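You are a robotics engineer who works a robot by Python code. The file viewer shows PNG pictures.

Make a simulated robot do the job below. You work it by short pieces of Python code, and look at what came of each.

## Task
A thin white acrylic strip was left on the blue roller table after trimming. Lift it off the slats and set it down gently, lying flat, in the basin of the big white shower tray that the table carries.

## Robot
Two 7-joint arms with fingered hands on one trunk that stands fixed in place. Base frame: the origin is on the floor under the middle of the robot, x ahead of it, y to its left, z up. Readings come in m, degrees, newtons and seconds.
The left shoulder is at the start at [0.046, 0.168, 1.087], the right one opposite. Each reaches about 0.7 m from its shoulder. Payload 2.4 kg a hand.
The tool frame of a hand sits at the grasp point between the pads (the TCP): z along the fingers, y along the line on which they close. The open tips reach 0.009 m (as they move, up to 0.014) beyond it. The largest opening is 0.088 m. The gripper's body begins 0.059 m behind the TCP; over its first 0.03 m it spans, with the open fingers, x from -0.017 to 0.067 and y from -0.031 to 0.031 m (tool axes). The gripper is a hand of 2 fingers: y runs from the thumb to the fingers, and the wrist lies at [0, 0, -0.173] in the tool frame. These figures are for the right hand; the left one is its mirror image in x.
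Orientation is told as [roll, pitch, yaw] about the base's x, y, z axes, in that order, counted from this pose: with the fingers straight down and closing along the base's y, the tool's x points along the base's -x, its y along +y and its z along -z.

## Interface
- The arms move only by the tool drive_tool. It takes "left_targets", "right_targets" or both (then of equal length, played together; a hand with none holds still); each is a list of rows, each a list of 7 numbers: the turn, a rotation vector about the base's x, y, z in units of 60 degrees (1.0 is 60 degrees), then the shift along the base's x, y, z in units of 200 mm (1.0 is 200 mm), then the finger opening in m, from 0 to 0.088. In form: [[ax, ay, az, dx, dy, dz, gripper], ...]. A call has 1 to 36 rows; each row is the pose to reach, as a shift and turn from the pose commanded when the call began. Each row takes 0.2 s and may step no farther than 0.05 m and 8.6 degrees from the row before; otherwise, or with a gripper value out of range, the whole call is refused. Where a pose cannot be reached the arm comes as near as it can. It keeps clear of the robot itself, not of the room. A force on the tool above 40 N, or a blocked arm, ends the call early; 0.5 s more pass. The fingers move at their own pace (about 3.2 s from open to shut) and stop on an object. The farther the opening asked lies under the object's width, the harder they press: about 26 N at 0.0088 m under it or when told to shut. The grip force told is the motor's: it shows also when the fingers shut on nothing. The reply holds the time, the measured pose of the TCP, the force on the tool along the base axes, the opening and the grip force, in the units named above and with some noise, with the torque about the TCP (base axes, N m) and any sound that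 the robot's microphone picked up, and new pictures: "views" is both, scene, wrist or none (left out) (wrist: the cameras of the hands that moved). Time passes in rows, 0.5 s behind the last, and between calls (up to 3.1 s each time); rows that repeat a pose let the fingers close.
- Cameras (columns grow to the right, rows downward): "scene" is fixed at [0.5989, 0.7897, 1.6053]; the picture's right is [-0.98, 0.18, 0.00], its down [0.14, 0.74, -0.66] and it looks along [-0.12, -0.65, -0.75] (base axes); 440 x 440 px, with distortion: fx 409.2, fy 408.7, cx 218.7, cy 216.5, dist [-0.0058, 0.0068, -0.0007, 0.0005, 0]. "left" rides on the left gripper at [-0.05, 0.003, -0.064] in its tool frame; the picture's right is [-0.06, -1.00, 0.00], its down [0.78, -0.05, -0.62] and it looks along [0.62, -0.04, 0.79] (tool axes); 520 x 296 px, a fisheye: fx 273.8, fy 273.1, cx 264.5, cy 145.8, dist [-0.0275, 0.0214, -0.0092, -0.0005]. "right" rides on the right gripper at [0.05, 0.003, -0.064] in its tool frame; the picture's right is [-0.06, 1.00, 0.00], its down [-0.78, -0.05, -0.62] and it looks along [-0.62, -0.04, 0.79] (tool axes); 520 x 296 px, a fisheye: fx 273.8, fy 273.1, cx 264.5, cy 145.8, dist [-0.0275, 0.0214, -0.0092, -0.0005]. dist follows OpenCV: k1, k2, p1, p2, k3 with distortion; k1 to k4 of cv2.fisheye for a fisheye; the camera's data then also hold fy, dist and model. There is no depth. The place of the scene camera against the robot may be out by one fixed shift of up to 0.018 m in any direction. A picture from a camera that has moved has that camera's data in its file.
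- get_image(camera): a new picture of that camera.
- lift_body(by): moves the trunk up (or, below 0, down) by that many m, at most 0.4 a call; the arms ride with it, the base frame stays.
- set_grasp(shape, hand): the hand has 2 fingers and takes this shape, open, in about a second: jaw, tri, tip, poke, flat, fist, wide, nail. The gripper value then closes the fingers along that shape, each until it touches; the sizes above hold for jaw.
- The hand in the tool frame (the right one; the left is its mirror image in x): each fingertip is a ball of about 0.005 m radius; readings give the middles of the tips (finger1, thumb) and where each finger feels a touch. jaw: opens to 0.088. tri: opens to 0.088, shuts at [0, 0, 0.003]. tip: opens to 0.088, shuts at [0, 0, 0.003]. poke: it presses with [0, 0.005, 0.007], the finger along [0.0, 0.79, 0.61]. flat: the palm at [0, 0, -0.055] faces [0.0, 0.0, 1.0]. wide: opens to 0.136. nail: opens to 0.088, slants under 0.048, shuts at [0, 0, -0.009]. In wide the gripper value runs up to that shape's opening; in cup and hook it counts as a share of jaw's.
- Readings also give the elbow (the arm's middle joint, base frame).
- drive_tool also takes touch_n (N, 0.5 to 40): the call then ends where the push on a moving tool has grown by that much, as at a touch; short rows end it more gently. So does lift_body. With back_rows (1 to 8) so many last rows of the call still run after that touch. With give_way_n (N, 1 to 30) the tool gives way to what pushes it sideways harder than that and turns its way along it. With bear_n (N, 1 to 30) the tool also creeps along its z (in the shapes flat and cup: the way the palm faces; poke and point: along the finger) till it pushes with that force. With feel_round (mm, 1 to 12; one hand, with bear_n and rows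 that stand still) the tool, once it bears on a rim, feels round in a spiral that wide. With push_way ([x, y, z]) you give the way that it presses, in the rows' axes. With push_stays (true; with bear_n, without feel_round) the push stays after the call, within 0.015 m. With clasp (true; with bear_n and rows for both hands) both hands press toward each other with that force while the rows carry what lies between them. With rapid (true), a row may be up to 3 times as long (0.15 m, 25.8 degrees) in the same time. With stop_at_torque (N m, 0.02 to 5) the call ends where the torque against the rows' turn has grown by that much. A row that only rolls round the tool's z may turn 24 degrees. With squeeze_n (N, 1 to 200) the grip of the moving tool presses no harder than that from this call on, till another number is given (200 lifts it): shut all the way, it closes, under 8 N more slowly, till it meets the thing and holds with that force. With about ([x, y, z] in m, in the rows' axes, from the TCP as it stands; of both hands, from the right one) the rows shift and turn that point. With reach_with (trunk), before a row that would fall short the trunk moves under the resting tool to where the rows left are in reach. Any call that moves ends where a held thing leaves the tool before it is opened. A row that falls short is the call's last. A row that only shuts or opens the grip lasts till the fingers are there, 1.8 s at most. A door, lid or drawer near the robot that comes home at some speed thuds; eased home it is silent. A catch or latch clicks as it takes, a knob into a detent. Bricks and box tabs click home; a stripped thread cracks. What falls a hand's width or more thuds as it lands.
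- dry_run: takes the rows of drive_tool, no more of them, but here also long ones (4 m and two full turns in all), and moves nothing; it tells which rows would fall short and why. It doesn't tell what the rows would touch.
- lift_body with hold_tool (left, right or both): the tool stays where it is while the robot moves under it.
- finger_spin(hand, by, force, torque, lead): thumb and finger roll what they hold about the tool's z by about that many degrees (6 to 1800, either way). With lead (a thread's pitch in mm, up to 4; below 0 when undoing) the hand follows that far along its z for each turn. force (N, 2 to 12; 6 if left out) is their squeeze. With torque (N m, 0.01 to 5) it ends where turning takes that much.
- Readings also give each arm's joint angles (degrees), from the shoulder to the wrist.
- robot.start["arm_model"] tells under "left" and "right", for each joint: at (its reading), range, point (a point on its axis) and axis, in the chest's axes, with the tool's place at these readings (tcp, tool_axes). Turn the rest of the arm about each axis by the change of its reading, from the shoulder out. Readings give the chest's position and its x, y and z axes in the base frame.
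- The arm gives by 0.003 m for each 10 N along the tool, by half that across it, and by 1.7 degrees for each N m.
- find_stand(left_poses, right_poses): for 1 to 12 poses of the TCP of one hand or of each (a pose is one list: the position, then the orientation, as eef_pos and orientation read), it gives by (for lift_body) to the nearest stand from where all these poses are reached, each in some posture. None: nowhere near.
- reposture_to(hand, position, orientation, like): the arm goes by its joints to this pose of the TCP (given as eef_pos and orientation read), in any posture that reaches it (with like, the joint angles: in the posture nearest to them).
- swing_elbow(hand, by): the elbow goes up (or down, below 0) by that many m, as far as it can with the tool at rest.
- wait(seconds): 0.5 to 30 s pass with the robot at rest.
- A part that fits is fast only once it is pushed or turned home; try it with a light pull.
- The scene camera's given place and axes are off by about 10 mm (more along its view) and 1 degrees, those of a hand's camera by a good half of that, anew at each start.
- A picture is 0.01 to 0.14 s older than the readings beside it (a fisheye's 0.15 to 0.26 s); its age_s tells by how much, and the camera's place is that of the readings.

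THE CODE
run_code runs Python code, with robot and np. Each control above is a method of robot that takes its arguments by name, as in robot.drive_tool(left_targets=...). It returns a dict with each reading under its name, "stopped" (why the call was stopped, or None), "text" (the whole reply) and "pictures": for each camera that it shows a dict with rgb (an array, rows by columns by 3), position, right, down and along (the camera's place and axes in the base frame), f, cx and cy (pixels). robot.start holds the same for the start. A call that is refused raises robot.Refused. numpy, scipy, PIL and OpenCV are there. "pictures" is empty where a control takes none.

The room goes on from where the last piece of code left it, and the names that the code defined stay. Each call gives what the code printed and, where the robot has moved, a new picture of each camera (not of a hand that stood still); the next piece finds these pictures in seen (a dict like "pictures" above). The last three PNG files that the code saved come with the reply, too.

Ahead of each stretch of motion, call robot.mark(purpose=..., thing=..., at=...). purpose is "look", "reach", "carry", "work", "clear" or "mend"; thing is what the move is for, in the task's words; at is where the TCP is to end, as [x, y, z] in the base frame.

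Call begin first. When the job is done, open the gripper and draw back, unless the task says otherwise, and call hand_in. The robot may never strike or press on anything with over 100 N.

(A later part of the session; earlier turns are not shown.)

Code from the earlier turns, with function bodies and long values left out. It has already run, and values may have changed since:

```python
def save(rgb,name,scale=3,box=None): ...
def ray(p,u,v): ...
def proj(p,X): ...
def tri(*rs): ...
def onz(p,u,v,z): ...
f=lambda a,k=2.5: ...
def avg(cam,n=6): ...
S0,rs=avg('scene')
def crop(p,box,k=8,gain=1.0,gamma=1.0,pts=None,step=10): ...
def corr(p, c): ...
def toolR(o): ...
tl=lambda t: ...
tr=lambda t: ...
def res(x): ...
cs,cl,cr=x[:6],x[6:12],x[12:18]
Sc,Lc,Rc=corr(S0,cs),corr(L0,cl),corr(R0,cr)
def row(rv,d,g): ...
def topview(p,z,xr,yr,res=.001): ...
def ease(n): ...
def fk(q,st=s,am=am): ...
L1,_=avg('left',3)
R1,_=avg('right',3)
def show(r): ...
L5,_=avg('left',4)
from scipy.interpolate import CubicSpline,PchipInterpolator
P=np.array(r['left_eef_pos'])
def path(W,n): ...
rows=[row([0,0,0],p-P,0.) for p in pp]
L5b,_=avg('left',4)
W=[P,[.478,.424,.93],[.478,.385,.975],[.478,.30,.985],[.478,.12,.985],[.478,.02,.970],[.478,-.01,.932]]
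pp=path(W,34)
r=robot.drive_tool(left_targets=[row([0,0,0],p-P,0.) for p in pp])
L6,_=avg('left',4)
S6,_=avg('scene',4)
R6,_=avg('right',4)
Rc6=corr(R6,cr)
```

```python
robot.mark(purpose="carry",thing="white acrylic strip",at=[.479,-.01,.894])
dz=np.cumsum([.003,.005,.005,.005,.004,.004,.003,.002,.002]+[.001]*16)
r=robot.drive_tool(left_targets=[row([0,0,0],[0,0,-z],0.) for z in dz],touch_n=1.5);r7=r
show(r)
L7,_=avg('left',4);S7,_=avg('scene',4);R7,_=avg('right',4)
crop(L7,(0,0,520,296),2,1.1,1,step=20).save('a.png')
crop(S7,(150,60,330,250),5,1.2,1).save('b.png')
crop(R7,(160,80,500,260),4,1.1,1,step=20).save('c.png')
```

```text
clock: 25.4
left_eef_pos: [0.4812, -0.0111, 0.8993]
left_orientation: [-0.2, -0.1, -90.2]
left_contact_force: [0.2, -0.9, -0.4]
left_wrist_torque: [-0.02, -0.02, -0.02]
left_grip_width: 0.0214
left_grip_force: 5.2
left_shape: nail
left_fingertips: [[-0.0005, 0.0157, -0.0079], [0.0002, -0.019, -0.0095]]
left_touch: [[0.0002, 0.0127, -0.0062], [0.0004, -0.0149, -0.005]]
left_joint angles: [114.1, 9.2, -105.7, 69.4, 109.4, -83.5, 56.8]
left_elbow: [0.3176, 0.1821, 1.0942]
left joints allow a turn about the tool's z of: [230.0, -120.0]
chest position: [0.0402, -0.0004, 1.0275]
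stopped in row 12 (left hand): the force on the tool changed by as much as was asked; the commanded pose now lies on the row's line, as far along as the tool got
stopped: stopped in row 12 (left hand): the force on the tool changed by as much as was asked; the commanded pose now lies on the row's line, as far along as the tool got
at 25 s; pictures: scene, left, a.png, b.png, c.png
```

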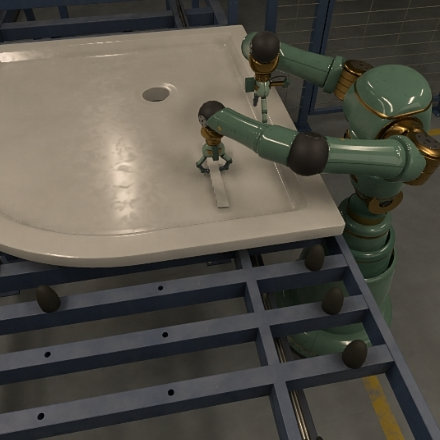

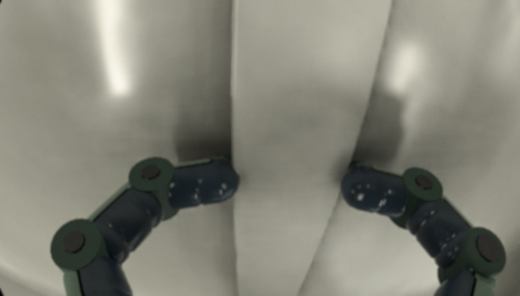

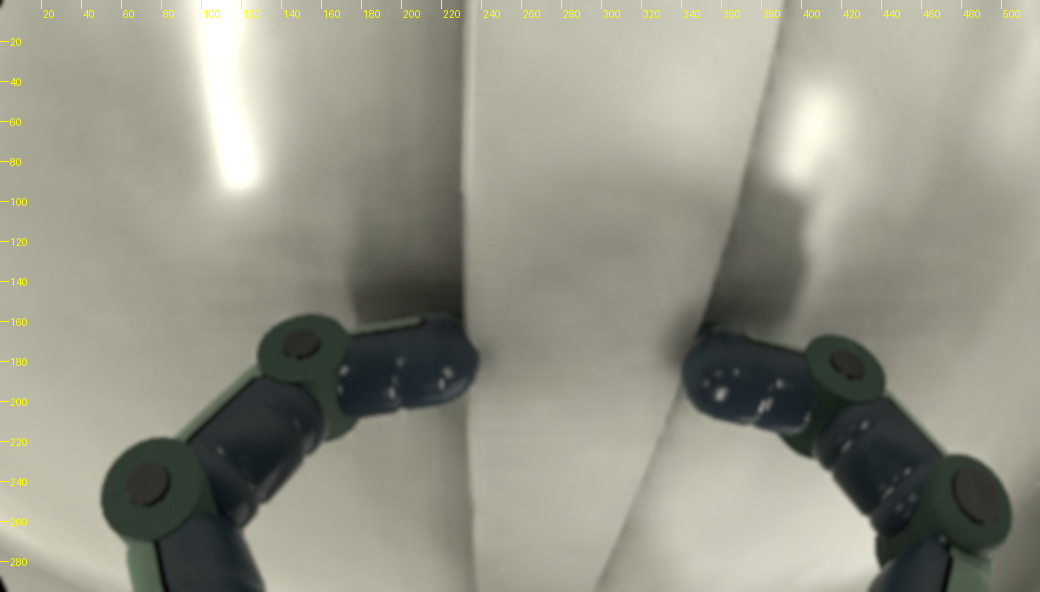

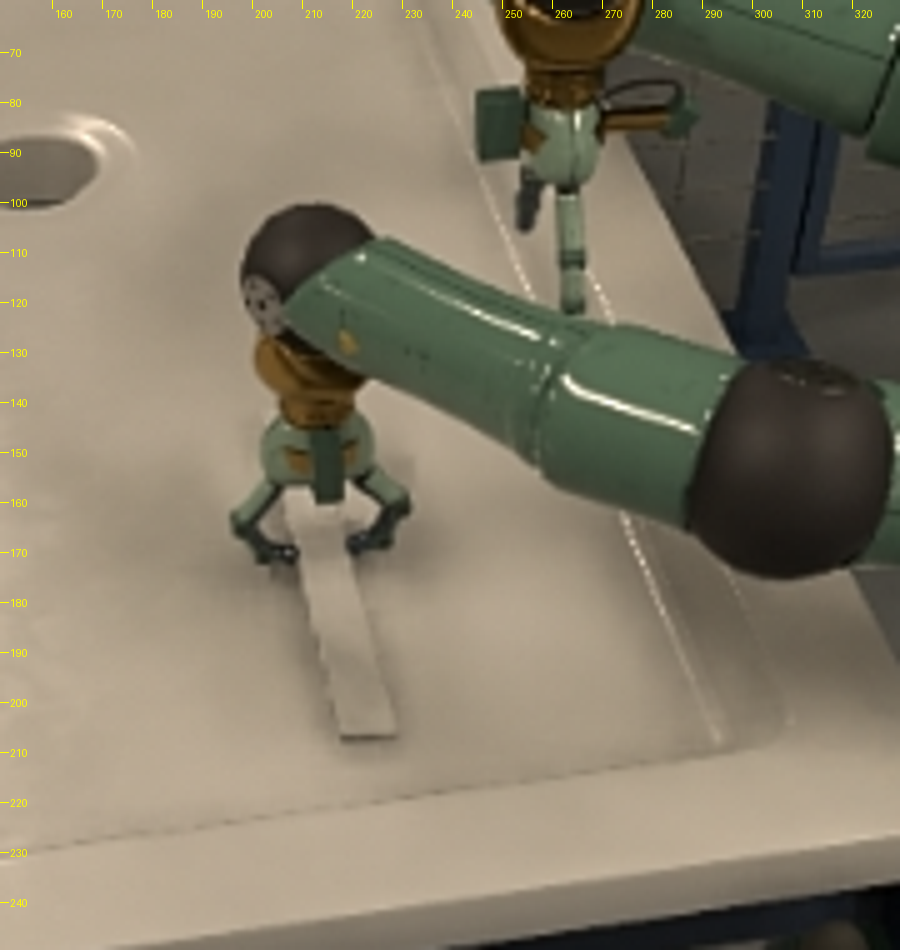

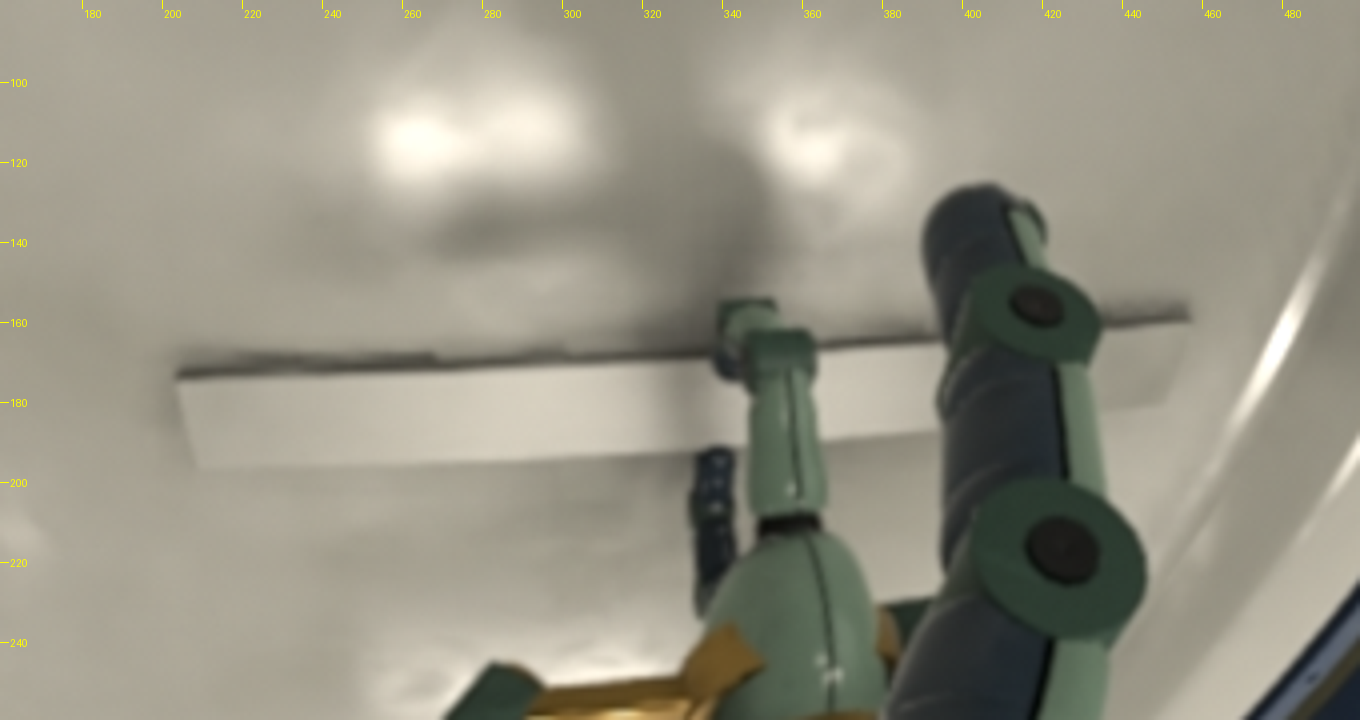

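```python
Rc7=corr(R7,cr)
print('end',tri(ray(Sc,228.7,206.6),ray(Rc7,457.3,159.5)))
for a in[(203.5,174),(457.3,159.8)]:
    o_,d_=ray(Rc7,*a);print(o_+d_*(.466-o_[0])/d_[0])
for a in[(208.5,196.5),(450,180.5)]:
    o_,d_=ray(Rc7,*a);print(o_+d_*(.4938-o_[0])/d_[0])
crop(R7,(190,145,300,205),10,1.2,1).save('a.png')
crop(R7,(370,135,480,195),10,1.2,1).save('b.png')
crop(S7,(190,150,250,215),14,1.2,1).save('c.png')
```

```text
end (array([0.4666, 0.1221, 0.904 ]), [np.float64(4.9358932293788784e-05), np.float64(4.935893229355492e-05)])
[ 0.466  -0.1378  0.9034]
[0.466  0.121  0.9052]
[ 0.4938 -0.1383  0.9065]
[0.4938 0.1217 0.9082]
at 25 s; pictures: a.png, b.png, c.png
```

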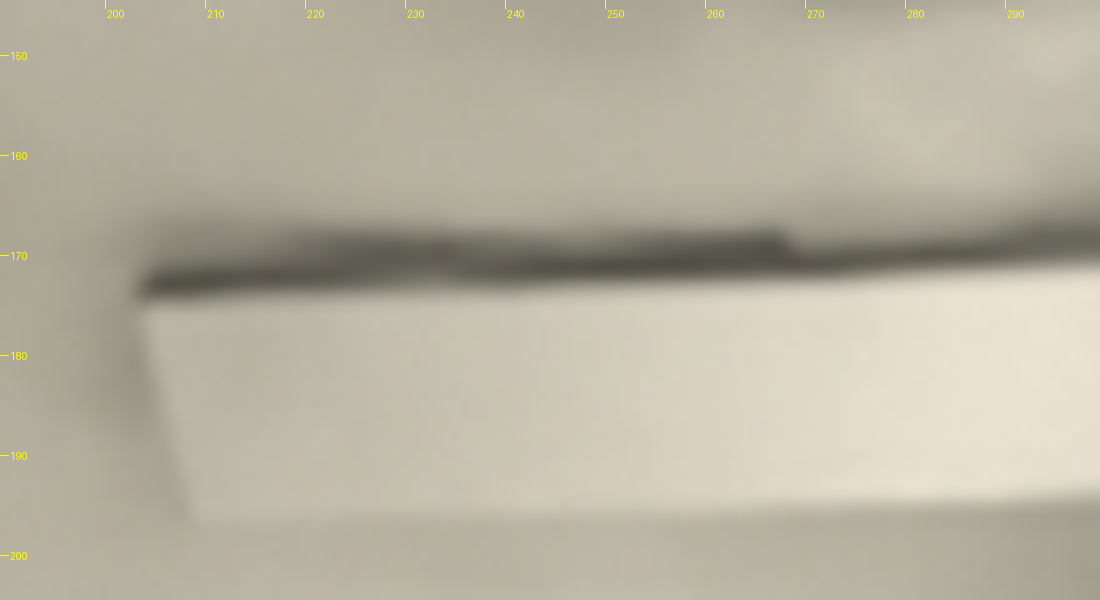

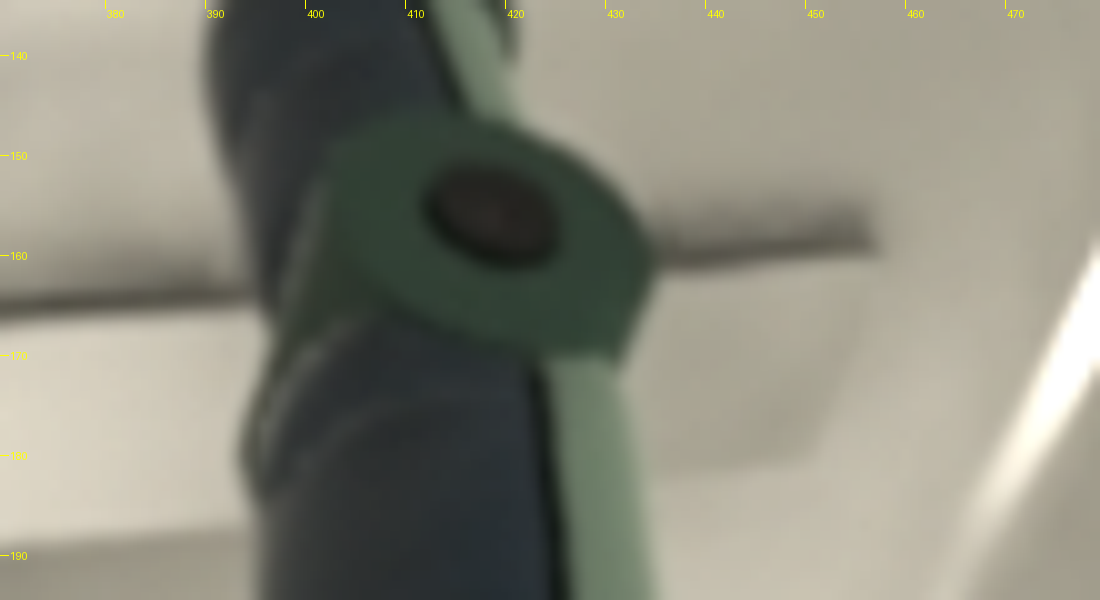

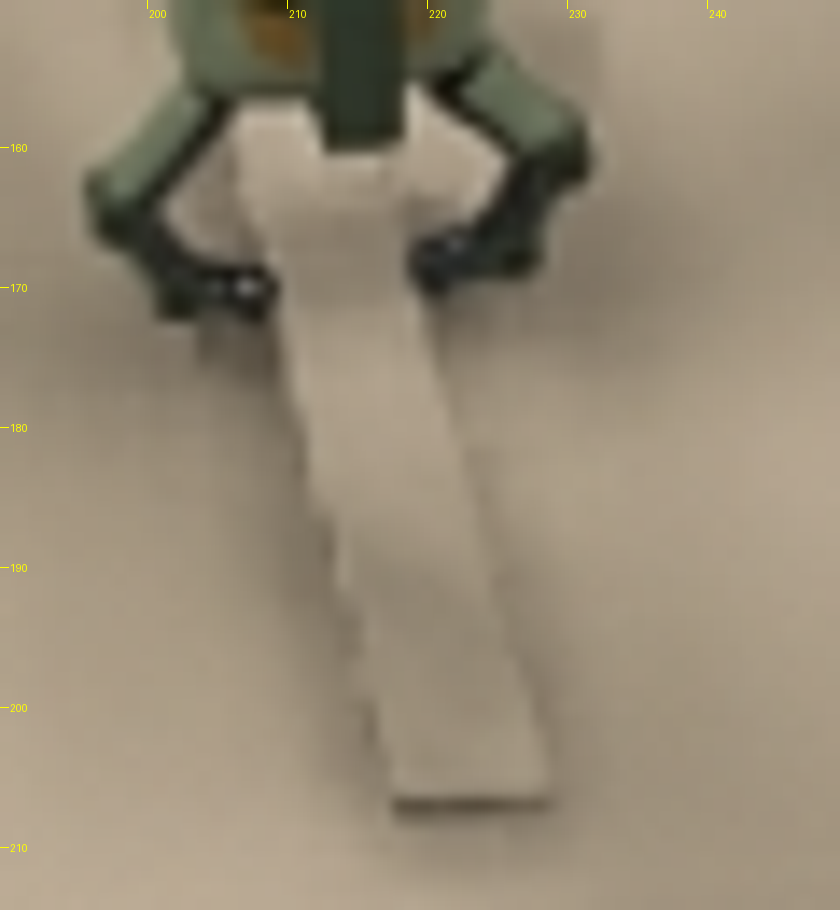

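```python
r=robot.drive_tool(left_targets=[row([0,0,0],[0,0,-z],0.) for z in(.0008,.0015,.002)],touch_n=4);r8=r
show(r)
robot.mark(purpose="clear",thing="white acrylic strip",at=[.48,-.01,.898])
r=robot.drive_tool(left_targets=[row([0,0,0],[0,0,0],g) for g in(.03,.04)]);r9=r
show(r)
L9,_=avg('left',3);R9,_=avg('right',3)
crop(L9,(0,0,520,296),2,1.1,1,step=20).save('a.png')
crop(R9,(160,80,500,260),4,1.1,1,step=20).save('c.png')
```

```text
clock: 26.6
left_eef_pos: [0.4803, -0.0101, 0.8987]
left_orientation: [-0.2, -0.1, -90.2]
left_contact_force: [0.5, -0.8, 2.2]
left_wrist_torque: [0.0, 0.04, -0.01]
left_grip_width: 0.0221
left_grip_force: 4.9
left_shape: nail
left_fingertips: [[-0.0005, 0.0157, -0.0079], [0.0002, -0.019, -0.0095]]
left_touch: [[0.0002, 0.0125, -0.0064], [-0.0002, -0.0169, -0.0053]]
left_joint angles: [114.0, 9.3, -105.7, 69.7, 109.3, -83.4, 57.0]
left_elbow: [0.3176, 0.1821, 1.0942]
left joints allow a turn about the tool's z of: [230.0, -120.0]
chest position: [0.0401, -0.0004, 1.0275]
stopped: None
clock: 28.1
left_eef_pos: [0.4802, -0.0101, 0.8983]
left_orientation: [-0.2, -0.2, -90.1]
left_contact_force: [-0.6, 0.5, -0.8]
left_mean force: [0.12, -0.22, 0.37]
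left_wrist_torque: [0.01, 0.02, 0.0]
left_grip_width: 0.0387
left_grip_force: 0.0
left_shape: nail
left_fingertips: [[0.0003, 0.0251, -0.0095], [0.0004, -0.0255, -0.0091]]
left_joint angles: [114.0, 9.4, -105.8, 69.9, 109.2, -83.3, 57.1]
left_elbow: [0.3184, 0.187, 1.0919]
left joints allow a turn about the tool's z of: [230.0, -120.0]
chest position: [0.0402, -0.0004, 1.0275]
stopped: None
at 28 s; pictures: scene, left, a.png, c.png
```

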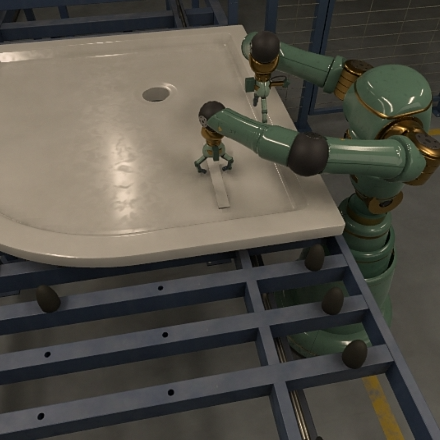

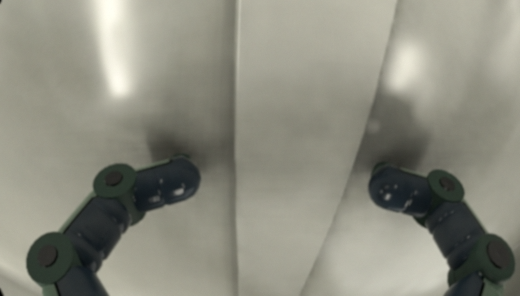

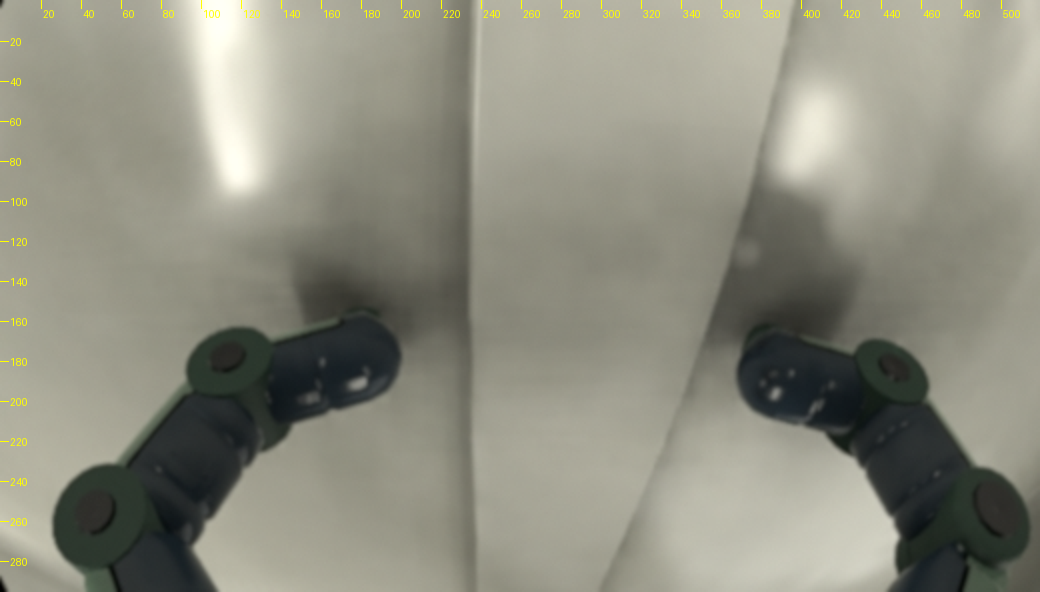

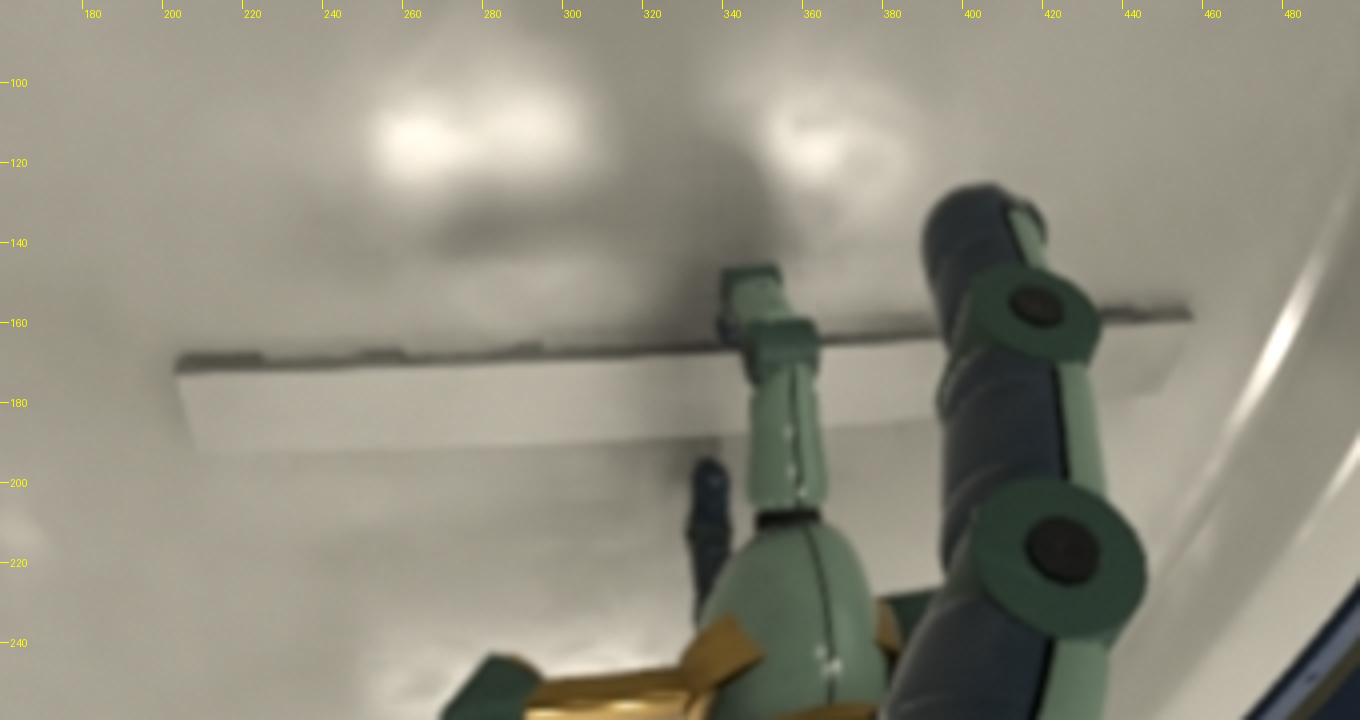

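```python
P=np.array(r['left_eef_pos'])
pp=path([P,P+[0,0,.04],[.47,.04,1.0],[.45,.12,1.04]],14)
rows=[row([0,0,0],p-P,.04 if i<3 else min(.088,.04+.0055*(i-2))) for i,p in enumerate(pp)]
t=robot.dry_run(left_targets=rows)['text'];print(t)
if t.startswith('every'):
    robot.mark(purpose="clear",thing="white acrylic strip",at=[.45,.12,1.04])
    r=robot.drive_tool(left_targets=rows);show(r)
    S9,_=avg('scene',4);R9,_=avg('right',3)
    save(S9['rgb'],'a.png',2.5)
    crop(R9,(160,80,500,260),4,1.1,1,step=20).save('b.png')
    save(np.clip(np.abs(S9['rgb']-S0['rgb'])*5,0,255),'c.png',2)
```

```text
every row is in reach
left fingertips at the last pose, as now bent (base frame): [[0.475, 0.12, 1.048], [0.424, 0.12, 1.048]]
clock: 31.8
left_eef_pos: [0.4477, 0.1203, 1.0391]
left_orientation: [-0.2, -0.3, -90.1]
left_contact_force: [0.3, -0.7, -0.1]
left_wrist_torque: [0.01, 0.0, 0.02]
left_grip_width: 0.087
left_grip_force: 0.0
left_shape: nail
left_fingertips: [[0.0002, 0.0489, 0.0028], [-0.0003, -0.0496, 0.0031]]
left_joint angles: [130.5, 31.2, -100.4, 79.5, 115.8, -101.3, 48.3]
left_elbow: [0.2657, 0.2849, 1.1553]
left joints allow a turn about the tool's z of: [220.0, -130.0]
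chest position: [0.0391, -0.0002, 1.0273]
stopped: None
at 32 s; pictures: scene, left, a.png, b.png, c.png
```

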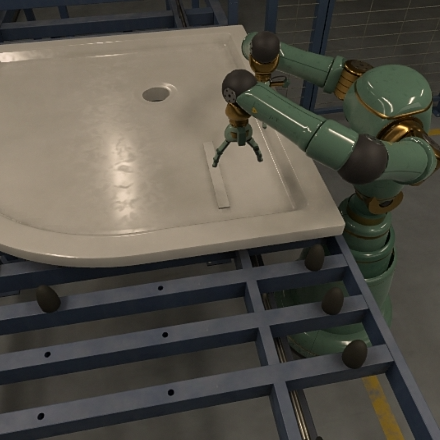

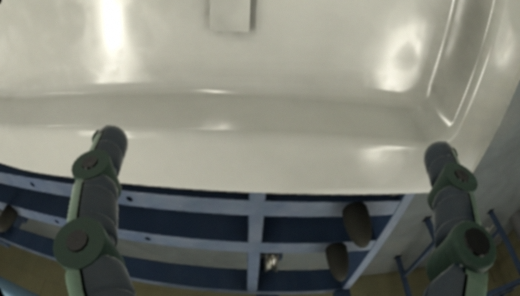

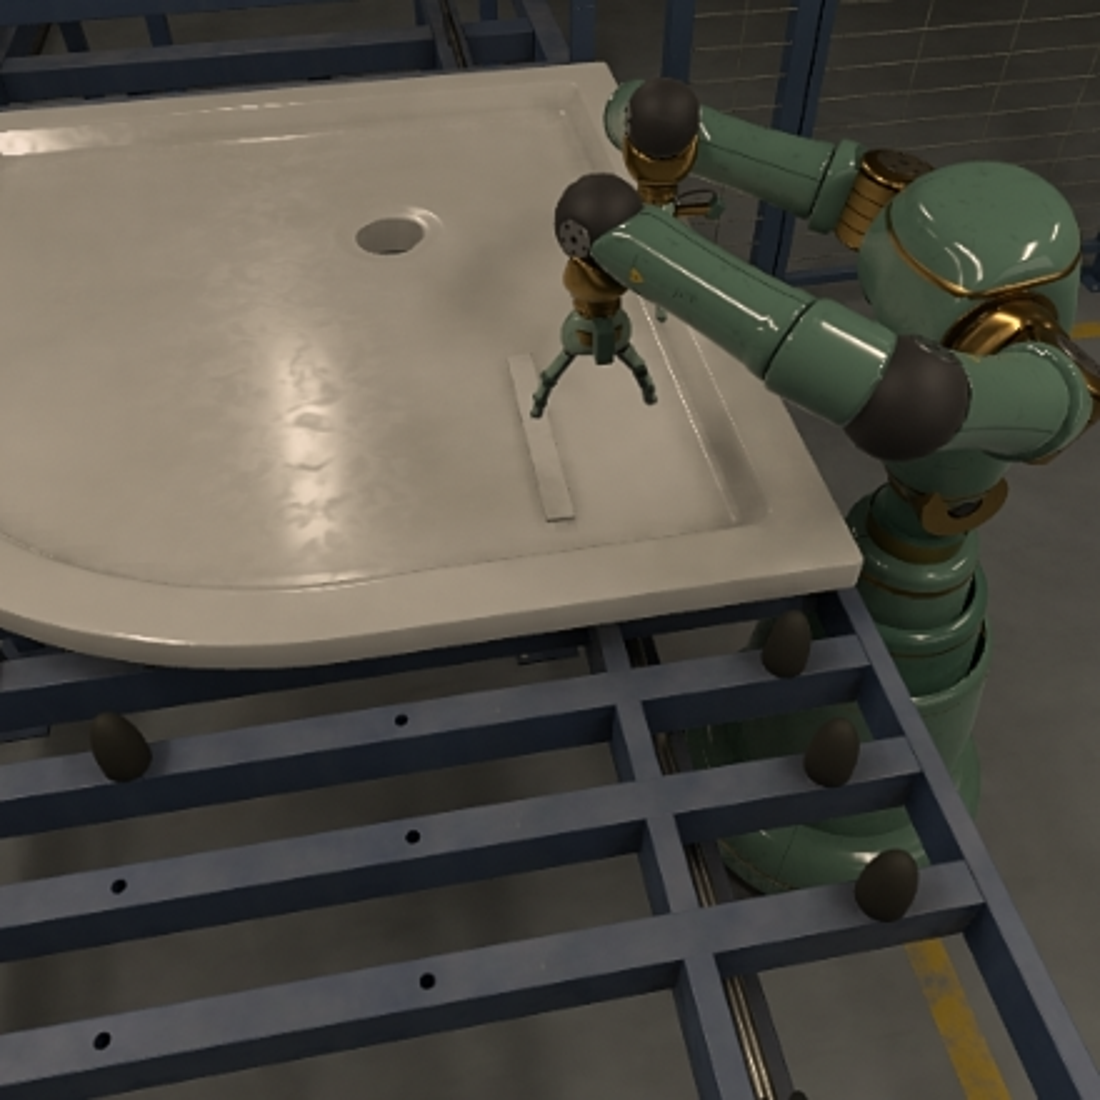

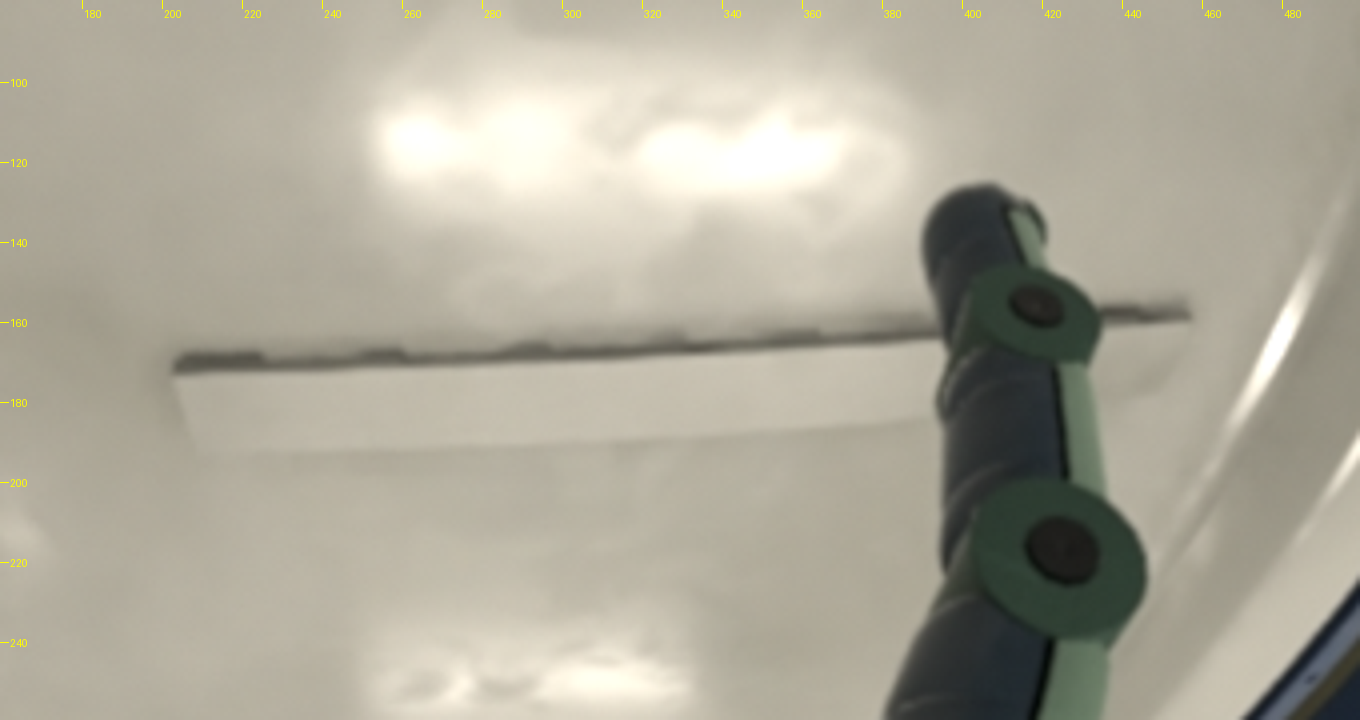

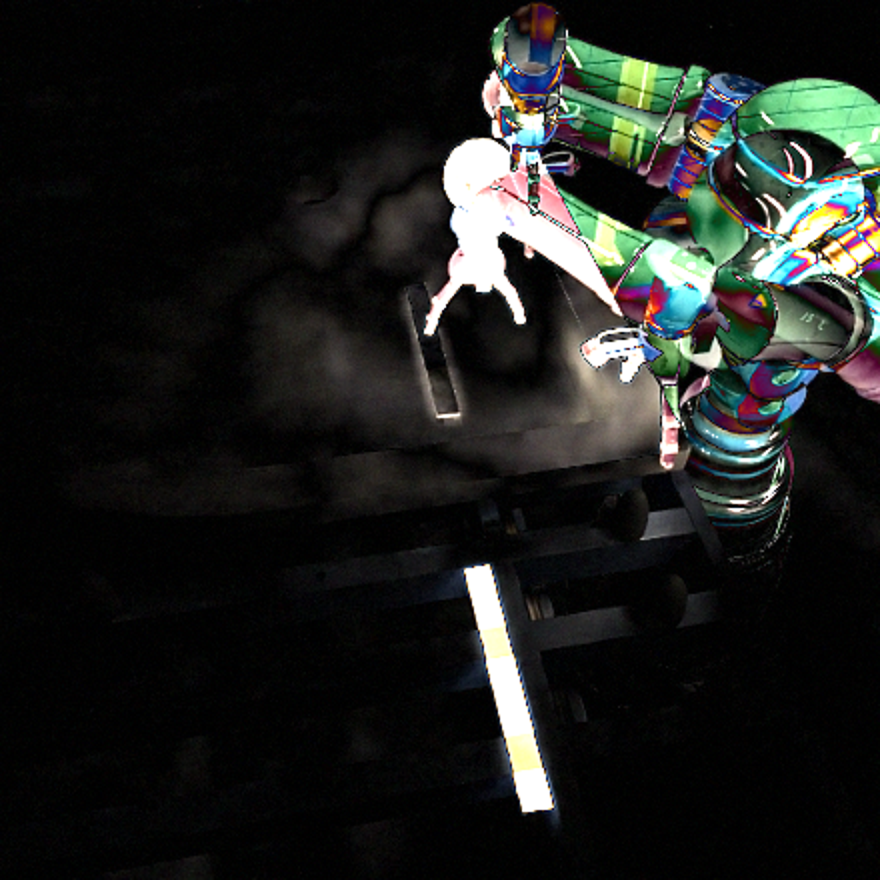

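Request:
hand_in()

```text
Handed in.
```

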